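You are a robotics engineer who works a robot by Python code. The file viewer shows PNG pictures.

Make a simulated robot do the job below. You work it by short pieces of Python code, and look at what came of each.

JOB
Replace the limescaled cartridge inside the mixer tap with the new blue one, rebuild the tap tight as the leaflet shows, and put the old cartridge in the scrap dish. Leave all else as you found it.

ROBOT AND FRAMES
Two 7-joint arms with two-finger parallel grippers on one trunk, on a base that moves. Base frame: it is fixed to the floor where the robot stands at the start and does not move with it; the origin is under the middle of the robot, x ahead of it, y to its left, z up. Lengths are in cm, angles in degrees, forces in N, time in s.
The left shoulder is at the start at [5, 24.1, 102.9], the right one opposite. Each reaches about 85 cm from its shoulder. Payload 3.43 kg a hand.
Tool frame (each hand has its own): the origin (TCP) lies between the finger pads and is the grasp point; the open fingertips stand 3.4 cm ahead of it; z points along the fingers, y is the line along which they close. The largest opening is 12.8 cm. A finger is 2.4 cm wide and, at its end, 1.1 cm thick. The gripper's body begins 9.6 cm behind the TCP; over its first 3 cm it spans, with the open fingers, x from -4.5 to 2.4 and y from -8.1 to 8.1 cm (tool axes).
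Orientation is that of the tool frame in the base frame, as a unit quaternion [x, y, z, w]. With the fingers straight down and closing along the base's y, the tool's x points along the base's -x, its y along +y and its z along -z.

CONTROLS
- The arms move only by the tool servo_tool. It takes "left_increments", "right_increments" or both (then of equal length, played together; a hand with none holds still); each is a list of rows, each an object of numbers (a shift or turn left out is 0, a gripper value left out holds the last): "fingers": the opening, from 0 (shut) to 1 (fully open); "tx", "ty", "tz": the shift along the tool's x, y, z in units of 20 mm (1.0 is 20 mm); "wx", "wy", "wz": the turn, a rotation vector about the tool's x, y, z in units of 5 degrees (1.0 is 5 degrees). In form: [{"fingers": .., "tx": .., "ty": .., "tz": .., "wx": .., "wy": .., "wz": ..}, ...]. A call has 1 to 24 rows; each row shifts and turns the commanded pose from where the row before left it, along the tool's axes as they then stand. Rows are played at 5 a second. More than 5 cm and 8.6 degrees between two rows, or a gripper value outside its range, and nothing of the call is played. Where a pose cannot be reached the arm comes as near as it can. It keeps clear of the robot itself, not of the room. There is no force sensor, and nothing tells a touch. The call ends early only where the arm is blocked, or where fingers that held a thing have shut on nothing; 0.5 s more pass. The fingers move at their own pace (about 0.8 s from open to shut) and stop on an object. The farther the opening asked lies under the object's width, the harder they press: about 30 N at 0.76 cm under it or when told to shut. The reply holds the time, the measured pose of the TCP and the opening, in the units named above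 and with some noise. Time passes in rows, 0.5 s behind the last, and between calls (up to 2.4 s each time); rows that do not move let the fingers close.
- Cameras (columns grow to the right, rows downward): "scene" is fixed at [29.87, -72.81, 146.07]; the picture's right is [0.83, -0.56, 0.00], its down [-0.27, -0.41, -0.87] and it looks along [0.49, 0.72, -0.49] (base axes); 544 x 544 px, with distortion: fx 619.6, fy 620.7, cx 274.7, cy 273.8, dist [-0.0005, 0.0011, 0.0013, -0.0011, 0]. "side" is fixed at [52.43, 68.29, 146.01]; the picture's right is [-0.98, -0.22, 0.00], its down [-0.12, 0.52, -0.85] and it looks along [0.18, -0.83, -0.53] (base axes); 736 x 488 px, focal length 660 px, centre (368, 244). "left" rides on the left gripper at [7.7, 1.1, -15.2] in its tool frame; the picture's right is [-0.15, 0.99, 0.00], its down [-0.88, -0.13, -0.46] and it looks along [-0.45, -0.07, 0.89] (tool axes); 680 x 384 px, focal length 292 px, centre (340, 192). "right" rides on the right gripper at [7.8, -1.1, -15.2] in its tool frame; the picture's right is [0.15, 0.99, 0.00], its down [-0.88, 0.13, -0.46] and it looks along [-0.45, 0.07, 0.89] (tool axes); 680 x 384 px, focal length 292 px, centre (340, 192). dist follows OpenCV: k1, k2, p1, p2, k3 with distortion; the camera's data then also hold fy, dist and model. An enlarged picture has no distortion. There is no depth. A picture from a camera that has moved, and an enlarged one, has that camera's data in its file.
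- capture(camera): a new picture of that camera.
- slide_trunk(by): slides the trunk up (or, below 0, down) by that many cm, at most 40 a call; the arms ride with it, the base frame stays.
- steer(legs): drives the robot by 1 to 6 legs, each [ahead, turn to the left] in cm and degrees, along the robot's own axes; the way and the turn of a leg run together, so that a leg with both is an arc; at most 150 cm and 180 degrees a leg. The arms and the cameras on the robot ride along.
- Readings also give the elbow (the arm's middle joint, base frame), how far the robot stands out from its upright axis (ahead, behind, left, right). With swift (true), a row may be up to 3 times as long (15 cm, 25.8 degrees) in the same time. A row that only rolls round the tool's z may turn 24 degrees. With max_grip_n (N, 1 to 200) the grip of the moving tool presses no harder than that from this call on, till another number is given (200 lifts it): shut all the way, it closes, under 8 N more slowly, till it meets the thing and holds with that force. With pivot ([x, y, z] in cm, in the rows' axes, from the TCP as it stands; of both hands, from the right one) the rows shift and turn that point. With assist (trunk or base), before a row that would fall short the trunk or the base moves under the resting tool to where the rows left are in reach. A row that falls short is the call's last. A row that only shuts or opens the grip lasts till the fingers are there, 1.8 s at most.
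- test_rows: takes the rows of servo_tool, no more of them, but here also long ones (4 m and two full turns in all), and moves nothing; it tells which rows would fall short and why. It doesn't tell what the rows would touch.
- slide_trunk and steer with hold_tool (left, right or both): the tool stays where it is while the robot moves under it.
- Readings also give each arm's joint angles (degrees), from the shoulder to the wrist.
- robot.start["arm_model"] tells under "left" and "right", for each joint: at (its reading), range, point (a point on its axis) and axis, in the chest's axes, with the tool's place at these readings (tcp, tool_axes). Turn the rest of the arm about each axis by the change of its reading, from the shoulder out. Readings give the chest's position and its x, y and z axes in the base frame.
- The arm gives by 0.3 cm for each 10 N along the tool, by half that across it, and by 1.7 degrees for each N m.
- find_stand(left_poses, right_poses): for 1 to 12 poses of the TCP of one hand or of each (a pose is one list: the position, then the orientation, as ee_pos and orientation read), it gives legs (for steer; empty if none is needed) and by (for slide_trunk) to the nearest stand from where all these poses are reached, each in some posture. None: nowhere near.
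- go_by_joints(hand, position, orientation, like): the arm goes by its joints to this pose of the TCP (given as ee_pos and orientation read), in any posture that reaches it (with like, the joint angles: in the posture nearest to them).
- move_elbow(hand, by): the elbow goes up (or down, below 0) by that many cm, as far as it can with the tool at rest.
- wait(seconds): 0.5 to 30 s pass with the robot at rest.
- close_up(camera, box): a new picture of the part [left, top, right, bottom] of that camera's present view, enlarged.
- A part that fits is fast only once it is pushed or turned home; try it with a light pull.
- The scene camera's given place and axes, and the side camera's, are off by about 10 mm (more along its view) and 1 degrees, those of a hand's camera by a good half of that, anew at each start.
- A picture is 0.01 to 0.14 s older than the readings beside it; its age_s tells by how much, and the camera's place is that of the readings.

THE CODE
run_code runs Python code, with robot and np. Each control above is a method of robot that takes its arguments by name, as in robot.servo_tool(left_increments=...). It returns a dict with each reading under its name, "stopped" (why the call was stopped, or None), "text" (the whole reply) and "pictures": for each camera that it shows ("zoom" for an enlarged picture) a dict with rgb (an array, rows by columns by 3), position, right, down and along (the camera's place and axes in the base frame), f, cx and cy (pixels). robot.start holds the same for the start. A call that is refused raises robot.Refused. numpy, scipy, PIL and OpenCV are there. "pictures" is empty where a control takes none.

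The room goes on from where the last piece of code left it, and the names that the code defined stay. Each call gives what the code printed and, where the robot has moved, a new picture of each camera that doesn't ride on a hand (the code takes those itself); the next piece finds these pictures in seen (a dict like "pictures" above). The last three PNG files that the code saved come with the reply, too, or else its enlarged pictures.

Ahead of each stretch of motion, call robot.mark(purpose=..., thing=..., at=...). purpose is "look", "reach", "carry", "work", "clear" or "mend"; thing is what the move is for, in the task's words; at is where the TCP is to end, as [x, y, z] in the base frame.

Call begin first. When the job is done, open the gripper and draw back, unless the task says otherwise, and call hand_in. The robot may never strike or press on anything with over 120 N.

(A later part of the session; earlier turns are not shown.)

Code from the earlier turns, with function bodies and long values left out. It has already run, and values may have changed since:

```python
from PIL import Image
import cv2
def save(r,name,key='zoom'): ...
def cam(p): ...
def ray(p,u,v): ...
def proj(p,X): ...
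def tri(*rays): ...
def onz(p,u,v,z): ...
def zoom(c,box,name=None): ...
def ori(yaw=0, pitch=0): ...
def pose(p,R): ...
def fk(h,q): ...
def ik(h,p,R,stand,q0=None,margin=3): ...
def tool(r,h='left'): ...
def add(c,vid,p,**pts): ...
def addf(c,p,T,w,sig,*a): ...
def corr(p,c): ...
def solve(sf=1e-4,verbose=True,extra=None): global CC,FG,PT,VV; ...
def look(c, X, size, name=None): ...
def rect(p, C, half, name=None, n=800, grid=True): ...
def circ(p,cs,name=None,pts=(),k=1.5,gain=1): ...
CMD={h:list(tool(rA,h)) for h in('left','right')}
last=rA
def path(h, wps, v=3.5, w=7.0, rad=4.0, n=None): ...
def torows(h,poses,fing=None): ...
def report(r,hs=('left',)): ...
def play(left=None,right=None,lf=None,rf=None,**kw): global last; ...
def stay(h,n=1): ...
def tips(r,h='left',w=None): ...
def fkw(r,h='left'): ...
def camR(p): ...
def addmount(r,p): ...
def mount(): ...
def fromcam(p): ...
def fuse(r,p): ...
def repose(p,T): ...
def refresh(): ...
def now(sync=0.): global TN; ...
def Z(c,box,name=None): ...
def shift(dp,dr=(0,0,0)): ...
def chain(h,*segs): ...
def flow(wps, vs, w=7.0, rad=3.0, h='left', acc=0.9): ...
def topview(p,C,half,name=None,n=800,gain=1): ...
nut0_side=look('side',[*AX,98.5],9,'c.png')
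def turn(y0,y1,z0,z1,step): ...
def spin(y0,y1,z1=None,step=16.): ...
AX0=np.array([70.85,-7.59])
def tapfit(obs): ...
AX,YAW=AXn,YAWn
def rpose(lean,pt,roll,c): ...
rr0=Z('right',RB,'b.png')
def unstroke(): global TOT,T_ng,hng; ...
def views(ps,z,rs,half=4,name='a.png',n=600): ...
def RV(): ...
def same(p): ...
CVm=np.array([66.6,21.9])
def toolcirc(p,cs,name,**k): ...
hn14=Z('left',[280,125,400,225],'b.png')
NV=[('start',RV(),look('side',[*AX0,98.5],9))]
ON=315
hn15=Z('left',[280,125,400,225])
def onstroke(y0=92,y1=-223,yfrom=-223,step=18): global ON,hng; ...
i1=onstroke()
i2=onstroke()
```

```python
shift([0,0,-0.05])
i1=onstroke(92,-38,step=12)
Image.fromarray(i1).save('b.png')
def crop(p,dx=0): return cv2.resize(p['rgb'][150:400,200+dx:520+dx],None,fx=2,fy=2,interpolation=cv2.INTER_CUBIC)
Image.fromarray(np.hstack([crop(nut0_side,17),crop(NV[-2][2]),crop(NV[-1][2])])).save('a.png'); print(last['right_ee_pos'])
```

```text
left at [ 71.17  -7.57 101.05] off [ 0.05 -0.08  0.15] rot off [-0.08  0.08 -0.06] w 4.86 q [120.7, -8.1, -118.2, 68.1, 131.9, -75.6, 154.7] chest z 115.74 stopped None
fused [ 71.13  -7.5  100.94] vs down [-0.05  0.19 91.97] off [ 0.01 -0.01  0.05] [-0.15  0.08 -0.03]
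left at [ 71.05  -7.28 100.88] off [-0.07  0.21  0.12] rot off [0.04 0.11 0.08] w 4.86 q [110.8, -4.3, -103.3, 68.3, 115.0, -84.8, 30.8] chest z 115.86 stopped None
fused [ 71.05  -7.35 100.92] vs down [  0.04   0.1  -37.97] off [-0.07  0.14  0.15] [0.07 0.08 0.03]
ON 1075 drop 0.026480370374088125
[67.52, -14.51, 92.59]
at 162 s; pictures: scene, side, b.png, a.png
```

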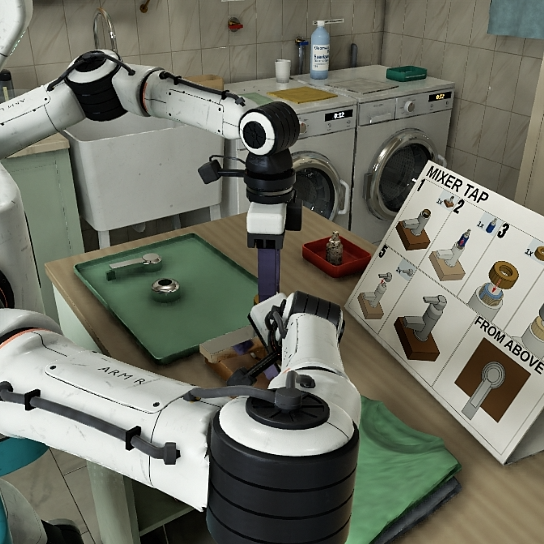

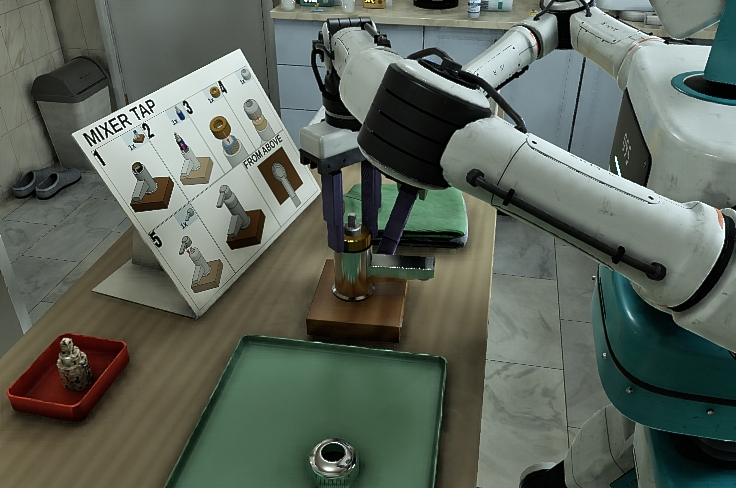

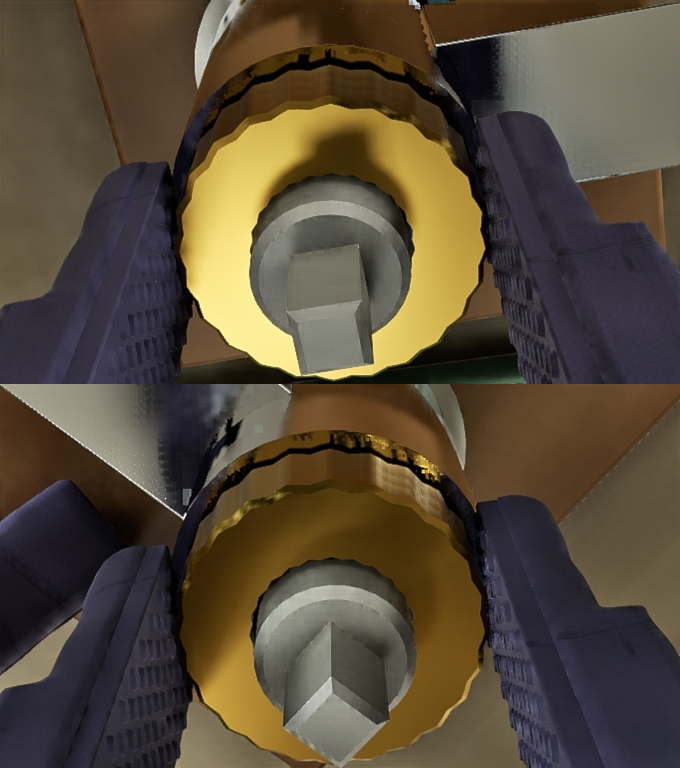

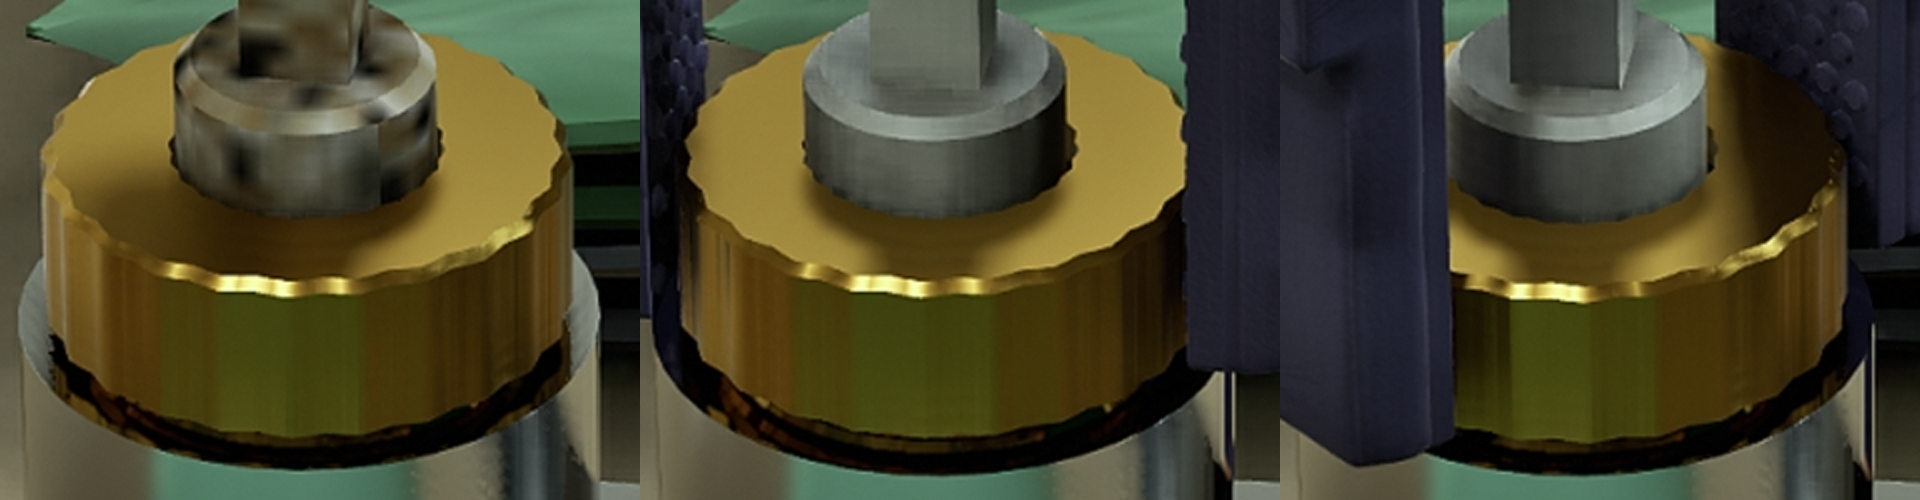

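```python
h0=Z('left',[280,125,400,225]); z=CMD['left'][0][2]
play(left=turn(-38,-75.5,z,z,7.5)); ON+=37.5; now(); h1=Z('left',[280,125,400,225]); NV.append((ON,RV(),look('side',[*AX0,98.5],9)))
Image.fromarray(np.vstack([h0['rgb'],h1['rgb']])).save('b.png')
Image.fromarray(np.hstack([crop(nut0_side,17),crop(NV[-2][2]),crop(NV[-1][2])])).save('a.png'); print(last['right_ee_pos'])
```

```text
left at [ 71.17  -7.45 100.88] off [0.05 0.04 0.12] rot off [-0.41  0.03  1.1 ] w 4.72 q [107.9, -3.7, -99.4, 68.3, 110.8, -86.9, -4.5] chest z 115.99 stopped None
fused [ 71.17  -7.55 100.88] vs down [ -0.41  -0.17 -74.38] off [ 0.05 -0.06  0.11] [-0.4   0.11  1.12]
[67.53, -14.51, 92.59]
at 163 s; pictures: scene, side, b.png, a.png
```

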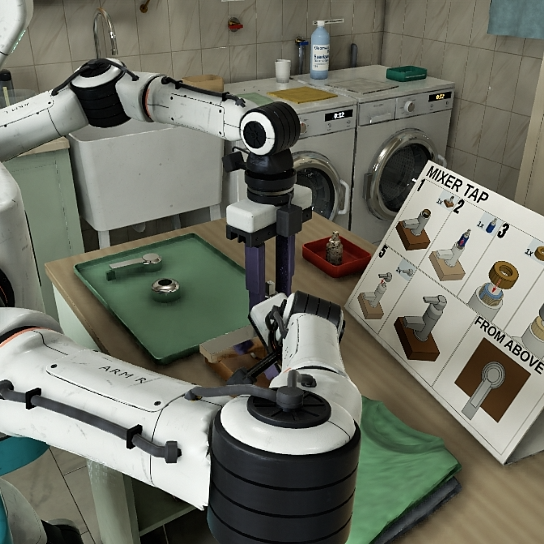

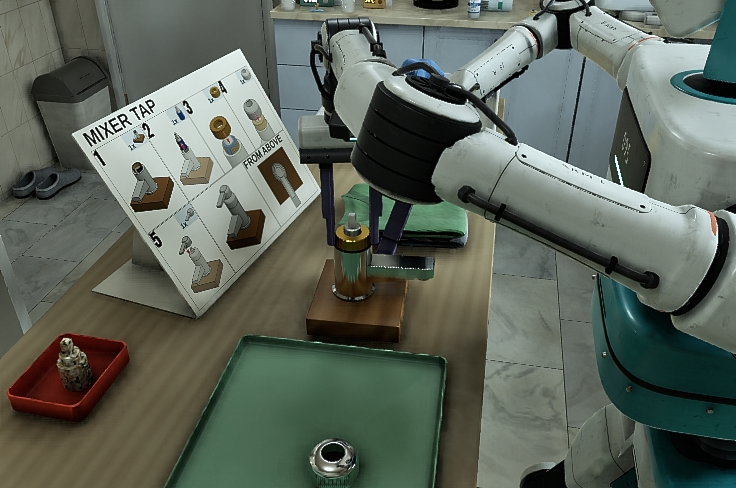

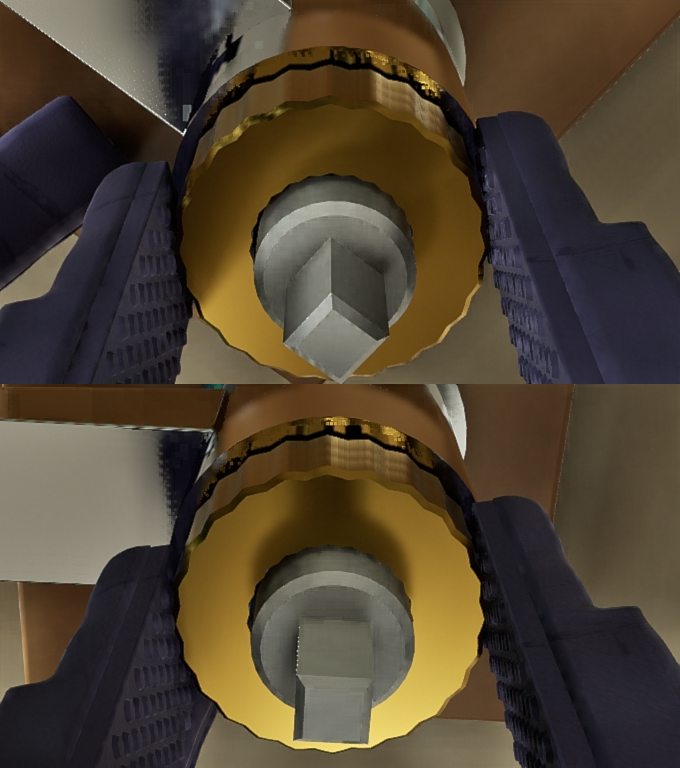

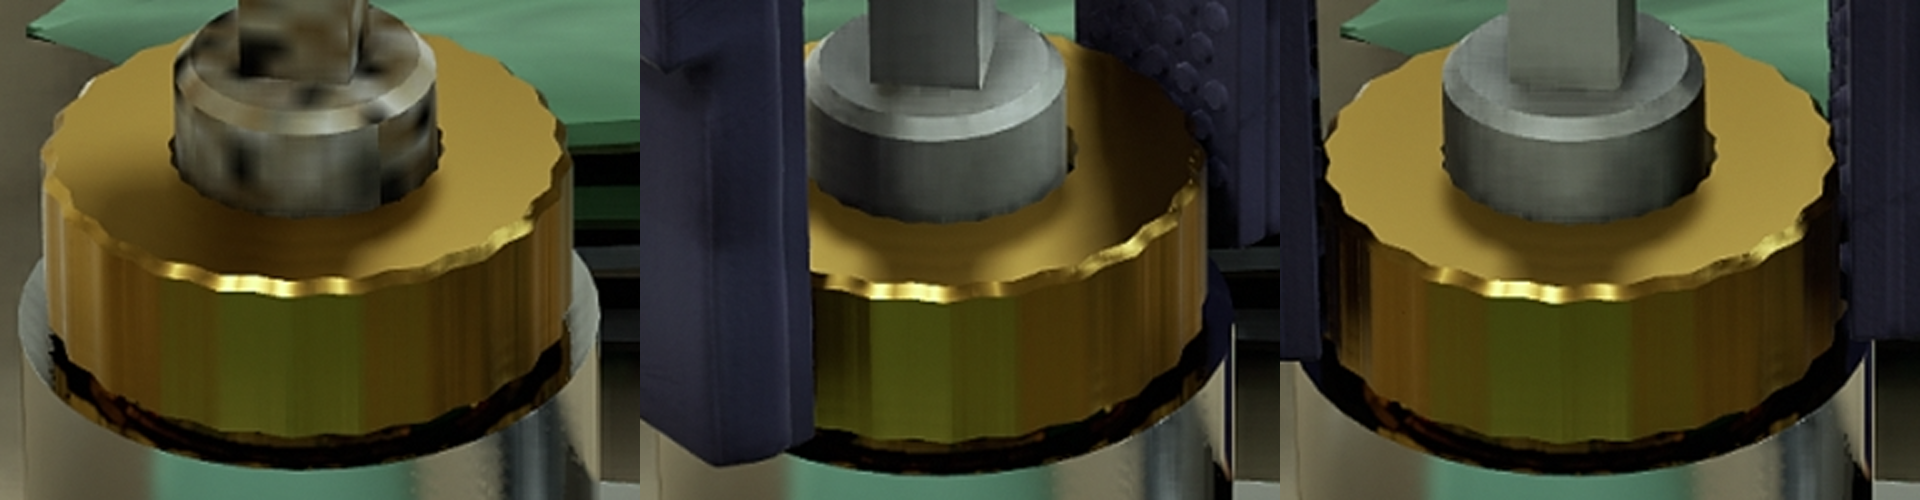

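```python
play(left=turn(-75.5,-82.5,z,z,4)); now(); h2=Z('left',[280,125,400,225]); NV.append((ON,RV(),look('side',[*AX0,98.5],9)))
Image.fromarray(np.vstack([h1['rgb'],h2['rgb']])).save('b.png')
Image.fromarray(np.hstack([crop(nut0_side,17),crop(NV[-2][2]),crop(NV[-1][2])])).save('a.png'); print(last['right_ee_pos']); t2=Z('side',[290,190,450,350],'c.png')
```

```text
left at [ 71.04  -7.45 100.74] off [-0.08  0.04 -0.02] rot off [-0.49 -0.03  1.1 ] w 4.81 q [107.3, -3.4, -98.5, 68.6, 109.8, -87.4, -11.2] chest z 115.98 stopped None
fused [ 71.11  -7.47 100.85] vs down [ -0.38  -0.3  -81.42] off [-0.01  0.02  0.09] [-0.44  0.03  1.08]
[67.53, -14.51, 92.59]
at 164 s; pictures: scene, side, b.png, a.png, c.png
```

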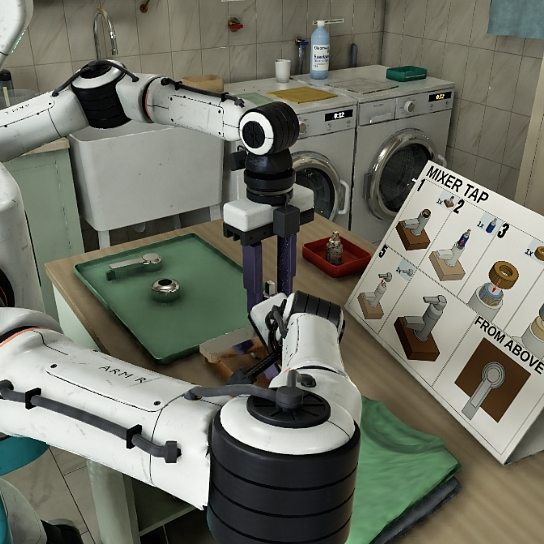

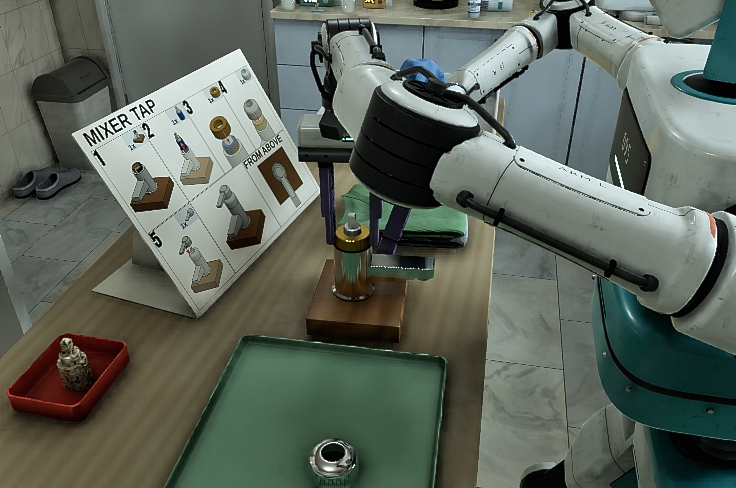

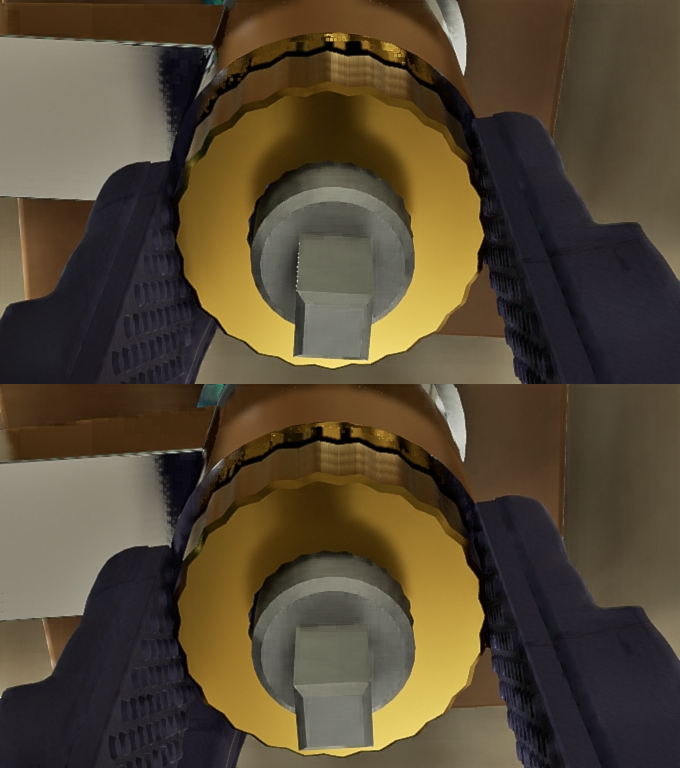

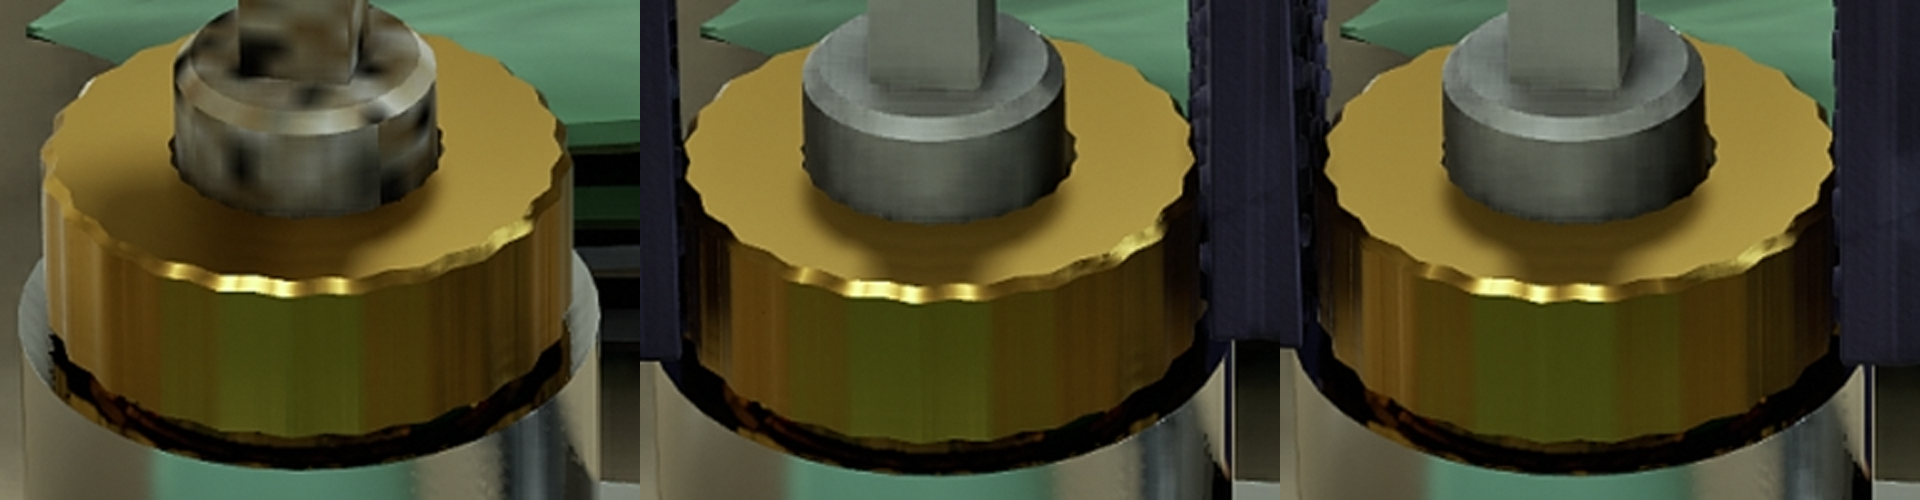

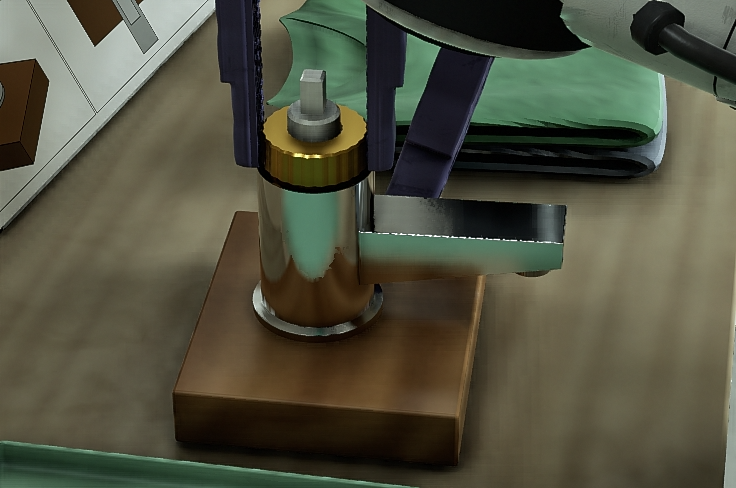

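```python
def unwrap(p,c,z,r0=2.15,r1=2.6,a0=-180,a1=180,k=5):
    a=np.radians(np.arange(a0,a1,1/k)); r=np.linspace(r1,r0,70); A,Rr=np.meshgrid(a,r)
    X=np.stack([c[0]+Rr*np.cos(A),c[1]+Rr*np.sin(A),z+0*A],-1); uv=proj(p,X.reshape(-1,3)).reshape(*A.shape,2).astype('float32')
    return cv2.remap(p['rgb'],uv[...,0],uv[...,1],cv2.INTER_CUBIC)
AXs=np.array([71.15,-7.47])
rows=[unwrap(nut0_side,AX0,98.9,a0=-180-2.3,a1=180-2.3)[:,:1800]]+[unwrap(NV[i][2],AXs,zz) for i,zz in((-4,98.95),(-3,98.9),(-2,98.89),(-1,98.89))]
im=np.vstack(rows)
for x in range(0,1800,75): im[::3,x]=(255,0,0)
Image.fromarray(im[:,1000:1700]).resize((1400,700)).save('a.png')
def phase(u,a0,a1,k=5):
    g=u[:,int((a0+180)*k):int((a1+180)*k)].astype(float).sum(2); a=np.radians(np.arange(a0,a1,1/k))[:g.shape[1]]
    g=g-cv2.blur(g,(75,1)); return (g*np.hanning(len(a))*np.exp(-24j*a)).sum(1)
P=[phase(u,-150,-30) for u in rows]; P2=[phase(u,70,150) for u in rows]
for PP in(P,P2): print([round(-np.degrees(np.angle((p*np.conj(PP[0])).sum()))/24,2) for p in PP])
views([NV[-3][1],NV[-2][1],NV[-1][1]],98.2,[],half=3,n=600,name='b.png')
```

```text
[np.float64(-0.0), np.float64(5.58), np.float64(-2.21), np.float64(4.1), np.float64(4.64)]
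[np.float64(-0.0), np.float64(-4.05), np.float64(1.06), np.float64(-5.36), np.float64(6.26)]
at 164 s; pictures: a.png, b.png
```

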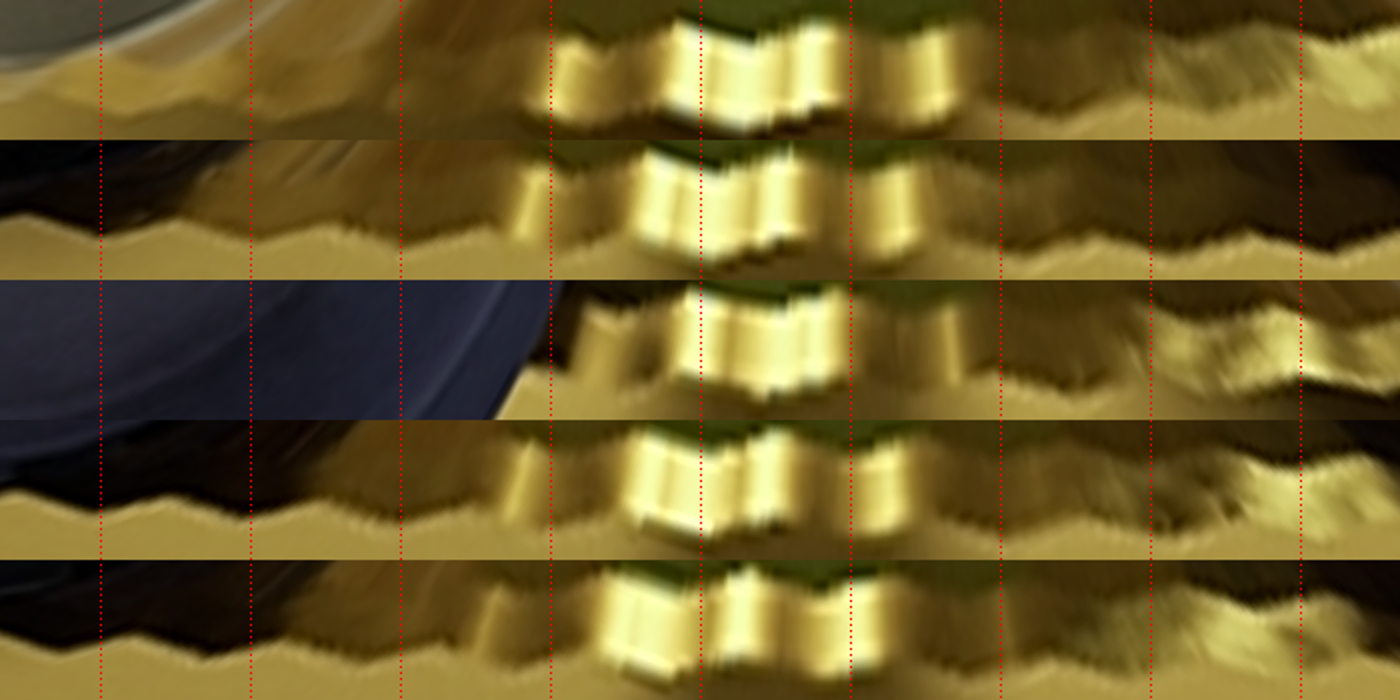

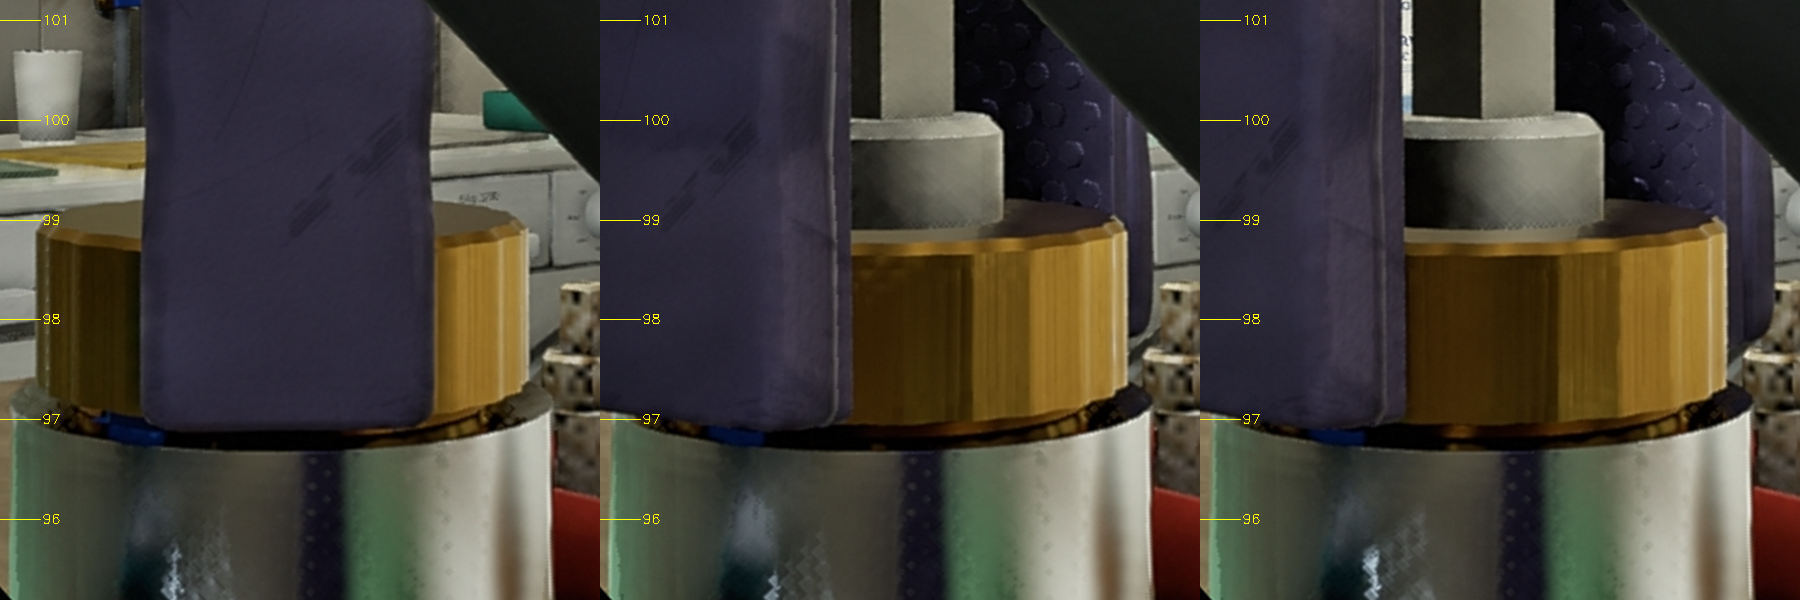

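```python
play(left=turn(-82.5,-104.5,z,z,5.5)); now(); h3=Z('left',[280,125,400,225]); NV.append((ON,RV(),look('side',[*AX0,98.5],9)))
Image.fromarray(np.vstack([h2['rgb'],h3['rgb']])).save('b.png')
im=np.vstack([unwrap(NV[i][2],AXs,98.89) for i in(-3,-2,-1)])
for x in range(0,1800,75): im[::3,x]=(255,0,0)
Image.fromarray(im[:,1000:1700]).resize((1400,420)).save('a.png'); print(last['right_ee_pos'])
views([NV[-3][1],NV[-2][1],NV[-1][1]],98.2,[],half=3,n=600,name='c.png')
```

```text
left at [ 71.08  -7.6  100.74] off [-0.04 -0.11 -0.02] rot off [-0.16  0.02 -0.29] w 4.75 q [106.5, -3.7, -97.1, 68.0, 108.5, -88.8, -34.5] chest z 115.86 stopped None
fused [ 71.13  -7.52 100.82] vs down [  -0.12   -0.06 -104.87] off [ 0.01 -0.03  0.06] [-0.11  0.05 -0.37]
[67.53, -14.5, 92.59]
at 165 s; pictures: scene, side, b.png, a.png, c.png
```

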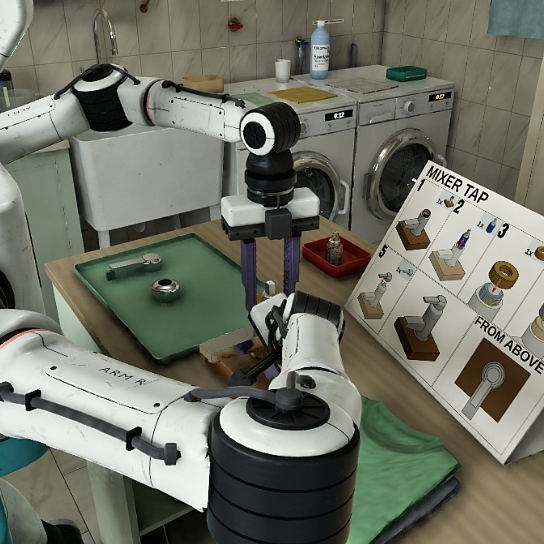

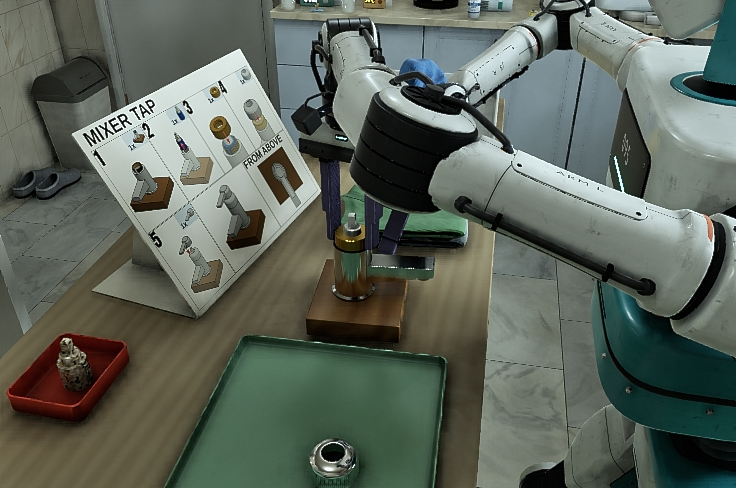

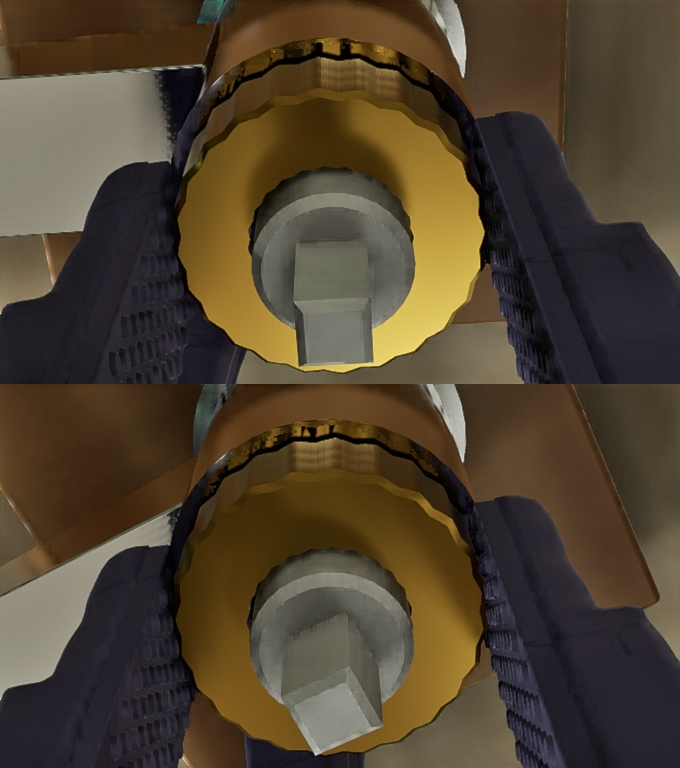

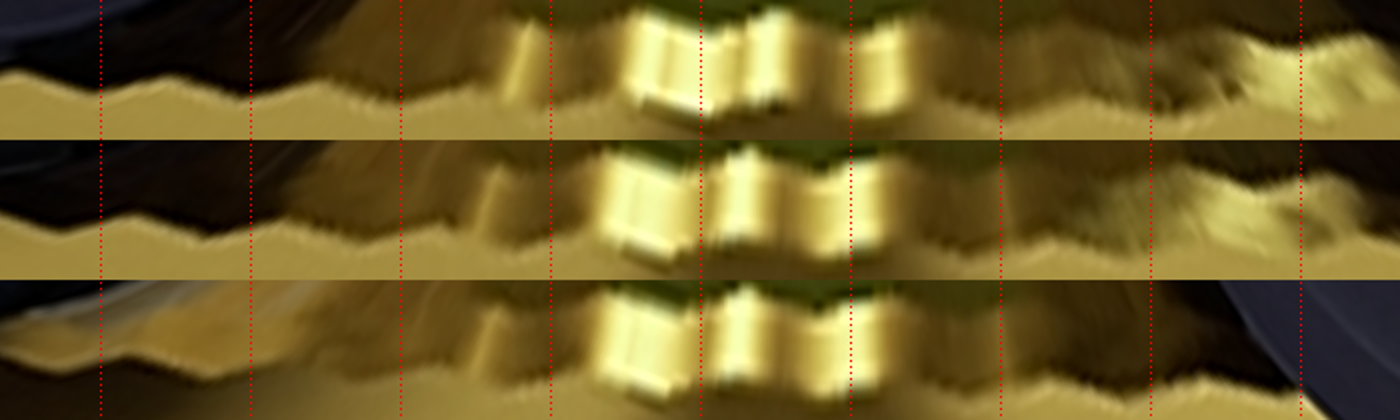

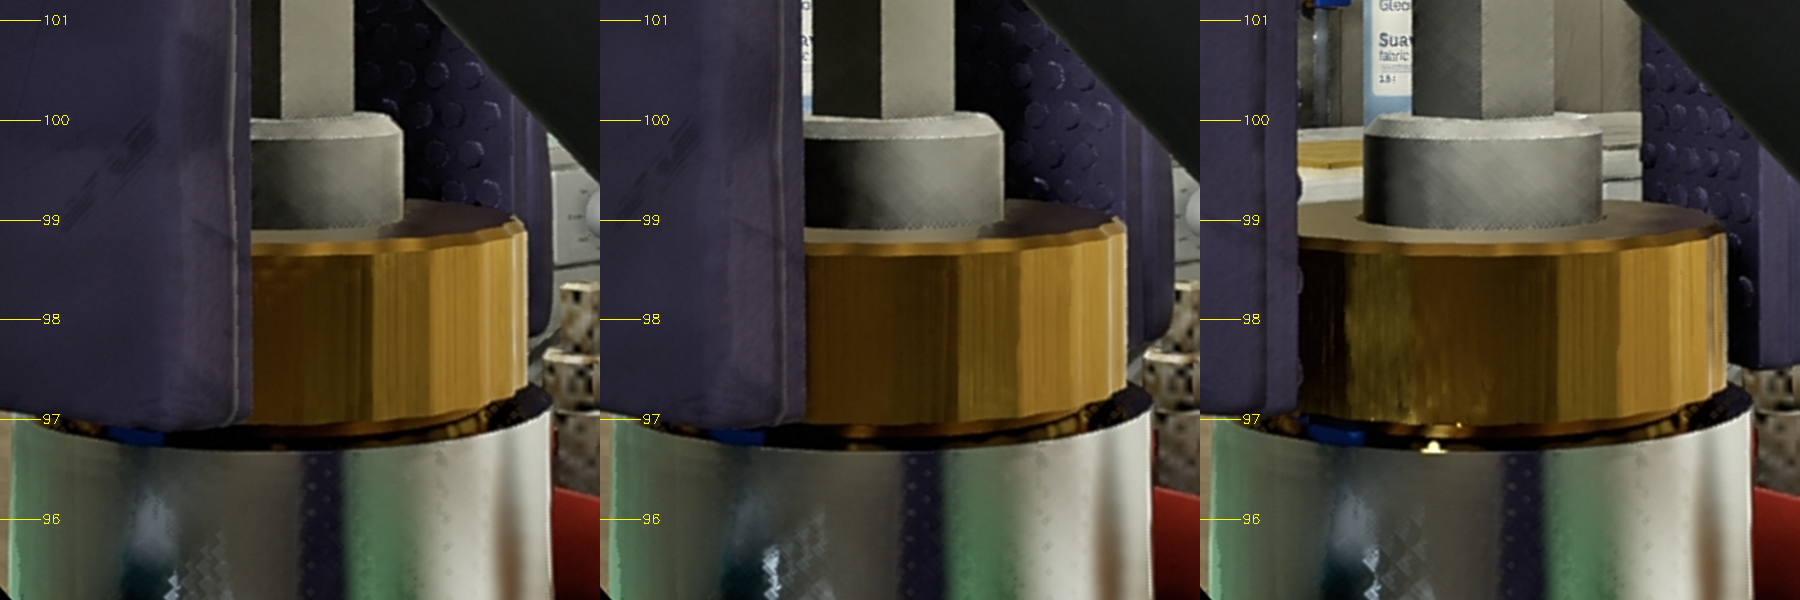

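```python
robot.mark(purpose='clear',thing='brass nut',at=[*AX,108])
play(left=stay('left'),lf={0:7.4}); now(); nut_end=look('side',[*AX0,98.5],9)
robot.mark(purpose='reach',thing='chrome cover of the tap',at=[*CVm,89.95])
ps=flow([([*AX,108.5],ori(-88)),([68,12,105],ori(-30)),([*CVm,97],ori(2)),([*CVm,89.95],None)],[2.5,4,4,2.2],w=8.2)
print(robot.test_rows(left_increments=torows('left',ps))['text'])
play(left=ps); now()
hc4=Z('left',[270,120,410,230]); toolcirc(hc4,[(0,0,3.62,2.72),(0,0,0.85,1.28)],'a.png')
im=np.vstack([unwrap(p,AXs,98.89) for p in(NV[-1][2],nut_end)]); Image.fromarray(im[:,1000:1700]).resize((1400,280)).save('b.png')
views([NV[-1][1],RV()],99,[],half=3.2,n=600,name='c.png')
```

```text
left at [ 71.3   -7.32 100.7 ] off [ 0.18  0.17 -0.06] rot off [-0.09 -0.07  0.12] w 7.46 q [106.4, -3.6, -97.1, 68.0, 108.3, -88.8, -34.2] chest z 115.86 stopped None
fused [ 71.27  -7.42 100.76] vs down [  -0.05   -0.07 -104.45] off [ 0.15  0.07 -0.01] [-0.08 -0.01  0.05]
rows 21
every row is in reach
left at [66.76 21.94 89.91] off [ 0.16  0.04 -0.04] rot off [-0.34 -0.01 -0.05] w 7.46 q [110.1, 47.6, -119.6, 112.7, 97.5, -71.4, 62.2] chest z 115.92 stopped None
fused [66.77 21.84 89.91] vs down [-0.37 -0.02  1.96] off [ 0.17 -0.06 -0.04] [-0.37 -0.03 -0.04]
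at 171 s; pictures: scene, side, a.png, b.png, c.png
```

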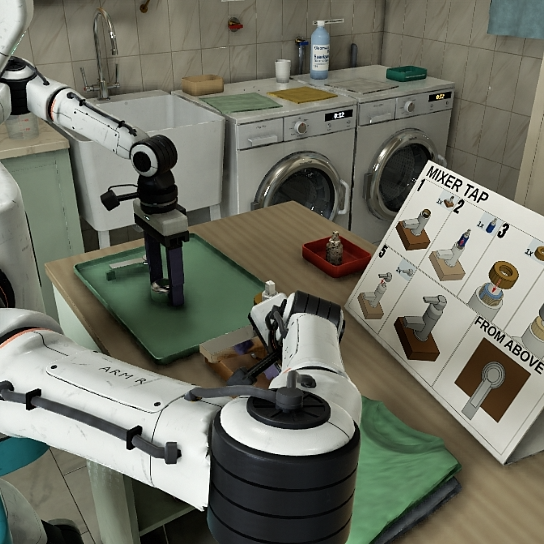

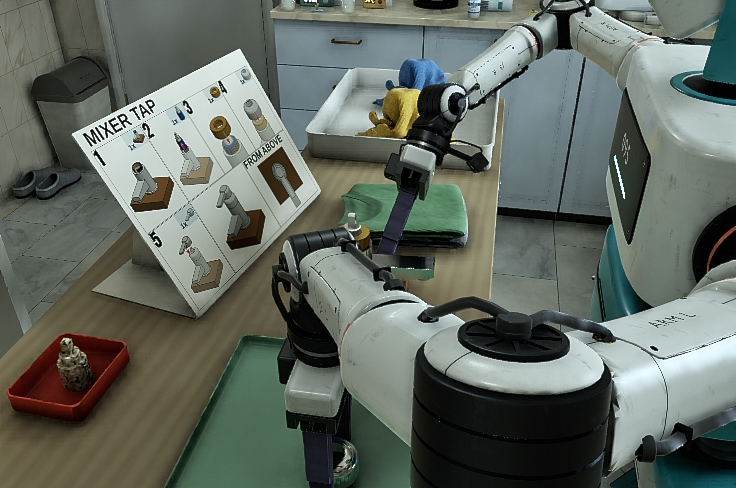

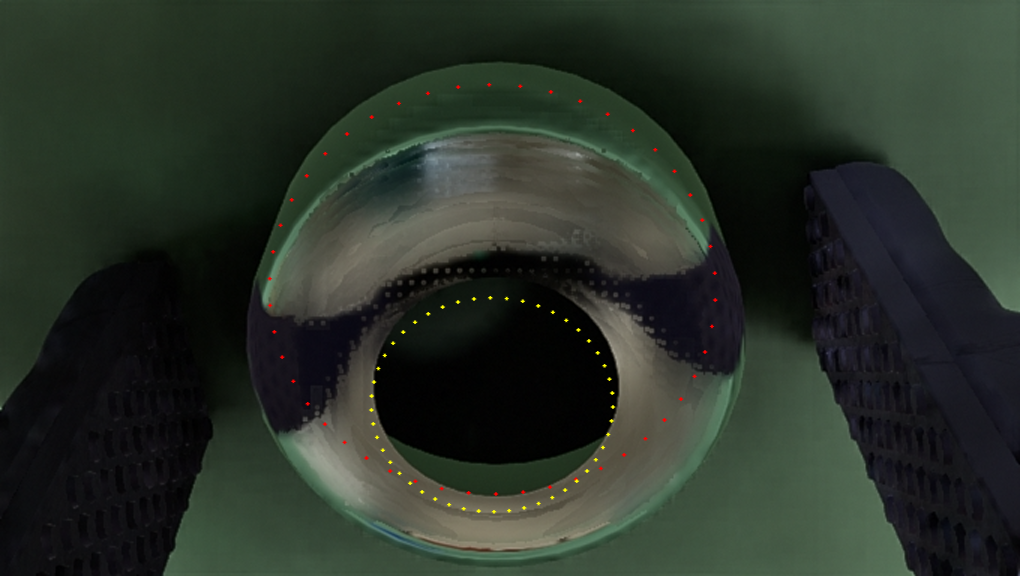

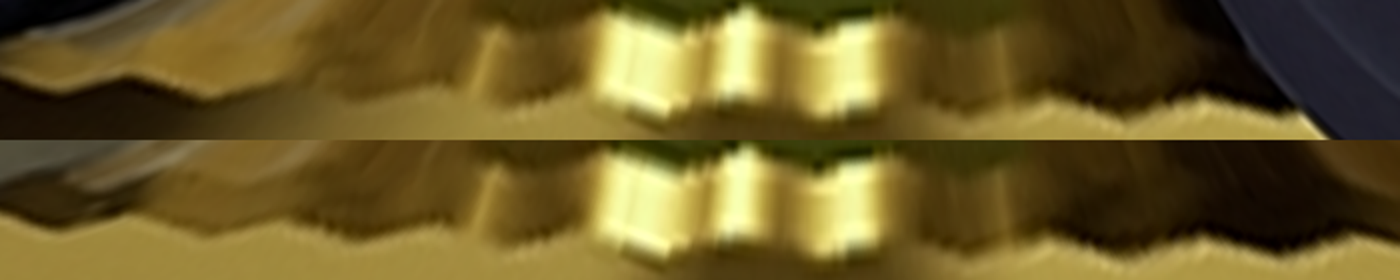

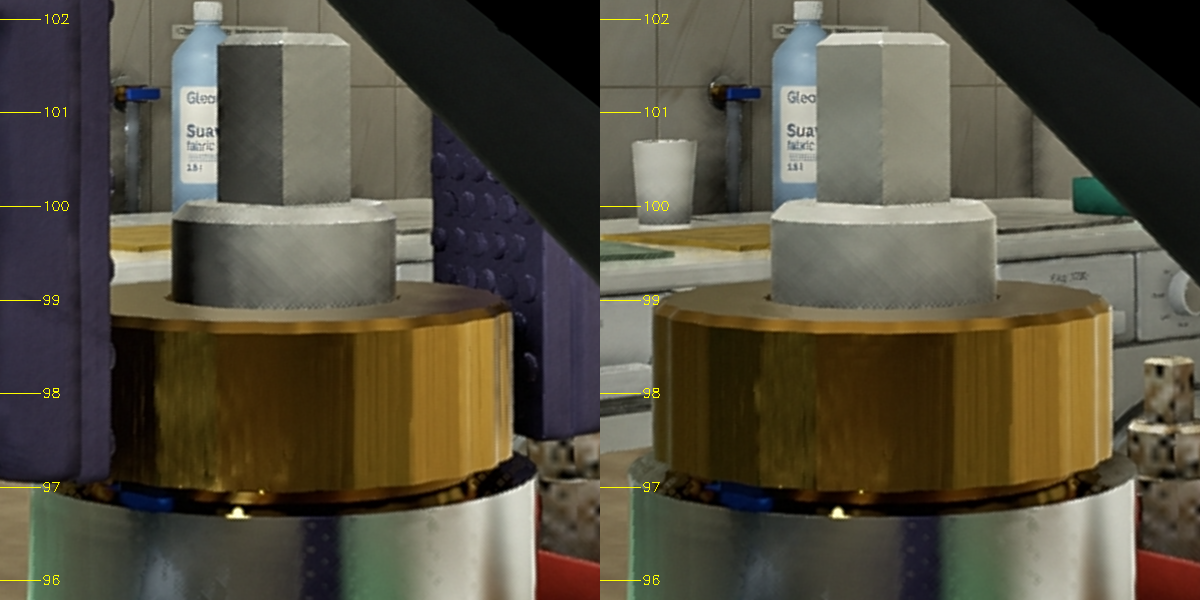

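```python
shift([0.18,0,-0.03],[-0.2,0,0])
play(left=[(np.r_[CVm,90.05],ori(2))]*4,lf={3:0}); T_cp=now(); hc5=Z('left',[270,120,410,230])
AX=np.array([71.14,-7.47])
robot.mark(purpose='carry',thing='chrome cover of the tap',at=[*AX,100.9])
ps=flow([([*CVm,98],None),([68,10,107.5],None),([*AX,110],ori(4.2)),([*AX,106],None),([*AX,103.15],None)],[3,4.2,4,2,1.2],rad=2.5)
play(left=ps); now(); hc6=Z('left',[270,120,410,230]); Image.fromarray(np.vstack([hc5['rgb'],hc6['rgb']])).save('b.png')
views([look('side',[*AX0,98.5],9),RV()],99.3,[2.72],n=700)
```

```text
left at [66.52 21.92 90.09] off [-0.08  0.02  0.04] rot off [0.   0.   0.06] w 5.31 q [110.3, 47.8, -119.5, 113.1, 97.4, -71.8, 62.5] chest z 115.91 stopped None
fused [66.6  21.92 90.05] vs down [-0.07 -0.01  1.99] off [-0.    0.02 -0.  ] [-0.07 -0.02 -0.01]
rows 18
left at [ 71.08  -7.47 103.15] off [-0.06  0.    0.  ] rot off [ 0.   -0.11 -0.42] w 5.31 q [115.0, -5.2, -105.5, 66.8, 119.9, -84.9, 70.9] chest z 115.96 stopped None
fused [ 71.16  -7.41 103.14] vs down [ 0.05 -0.08  3.8 ] off [ 0.02  0.06 -0.01] [ 0.05 -0.08 -0.4 ]
at 177 s; pictures: scene, side, b.png, a.png
```

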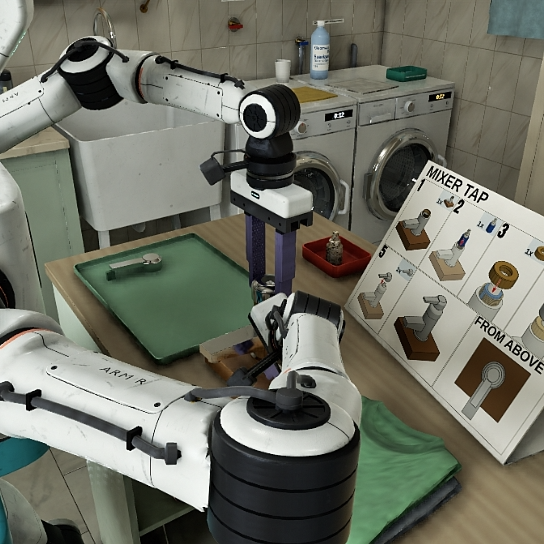

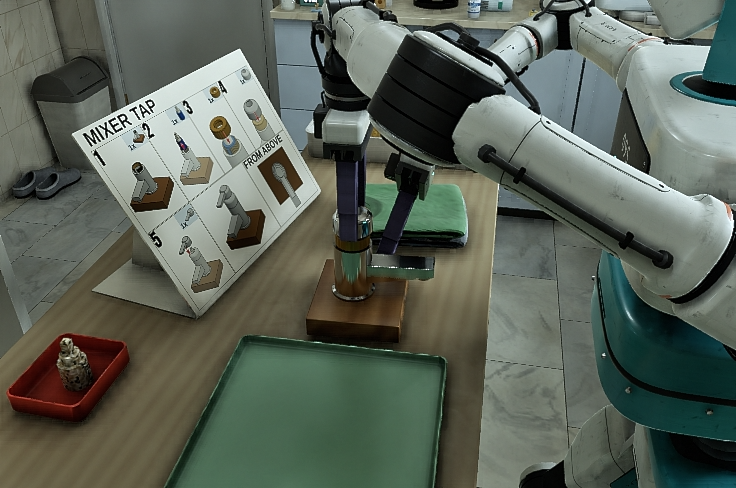

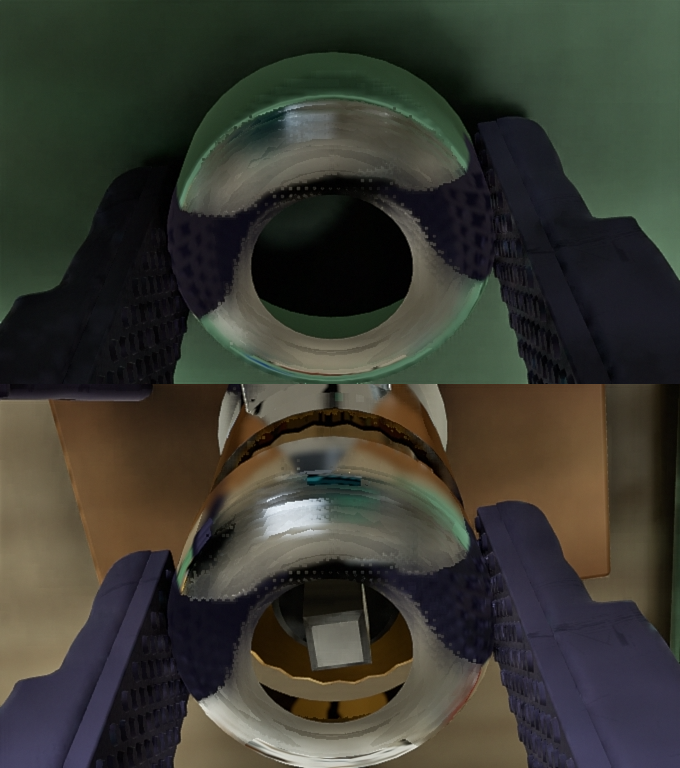

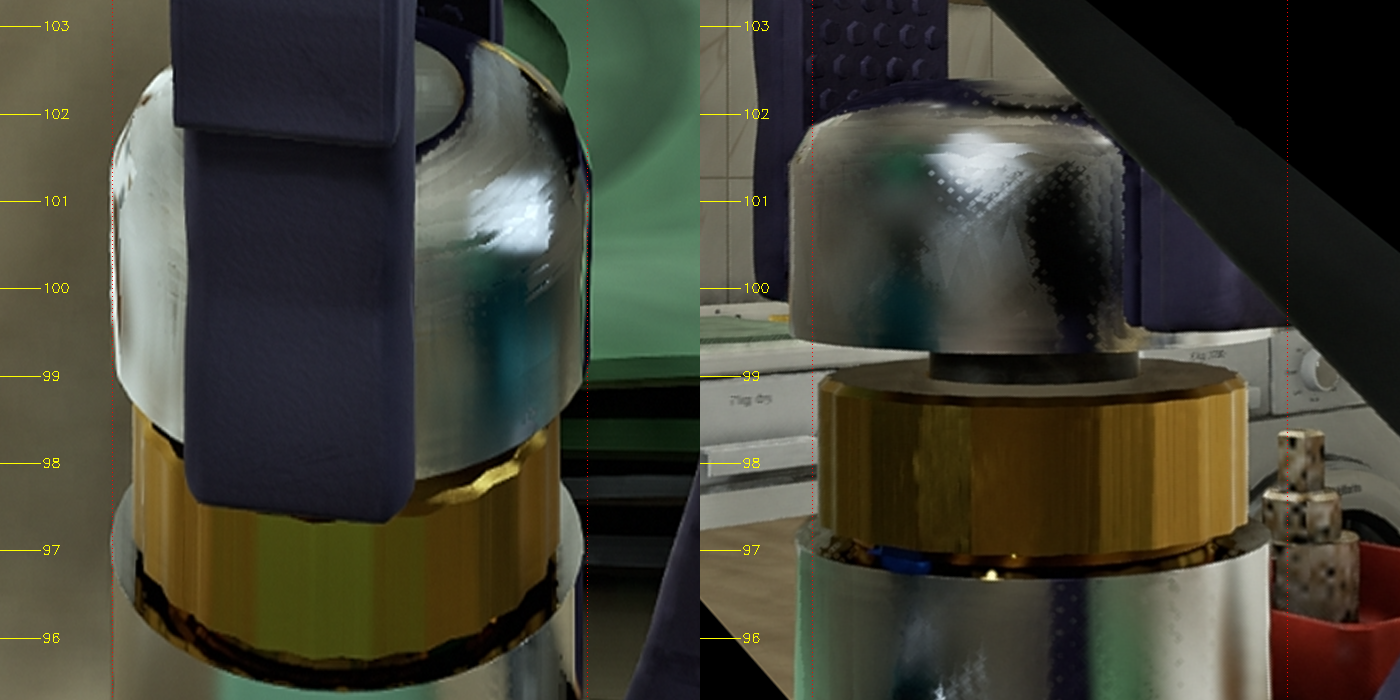

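```python
shift([-0.05,0,0])
robot.mark(purpose='work',thing='chrome cover of the tap',at=[*AX,100.8])
play(left=flow([([*AX,102.95],None),([*AX,101.1],None),([*AX,100.05],None)],[.25,.5,.25],rad=.1)); now(); hc7=Z('left',[270,120,410,230]); Image.fromarray(np.vstack([hc6['rgb'],hc7['rgb']])).save('b.png')
cv1=(look('side',[*AX0,98.5],9),RV()); views(cv1,98.5,[],n=700)
```

```text
rows 10
left at [ 71.11  -7.44 100.92] off [-0.03  0.03  0.87] rot off [ 0.   -0.11 -0.42] w 5.31 q [113.3, -5.1, -107.5, 68.2, 119.1, -81.9, 71.3] chest z 115.92 stopped None
fused [ 71.13  -7.34 100.81] vs down [-0.06 -0.06  3.84] off [-0.01  0.13  0.76] [-0.06 -0.06 -0.36]
at 179 s; pictures: scene, side, b.png, a.png
```

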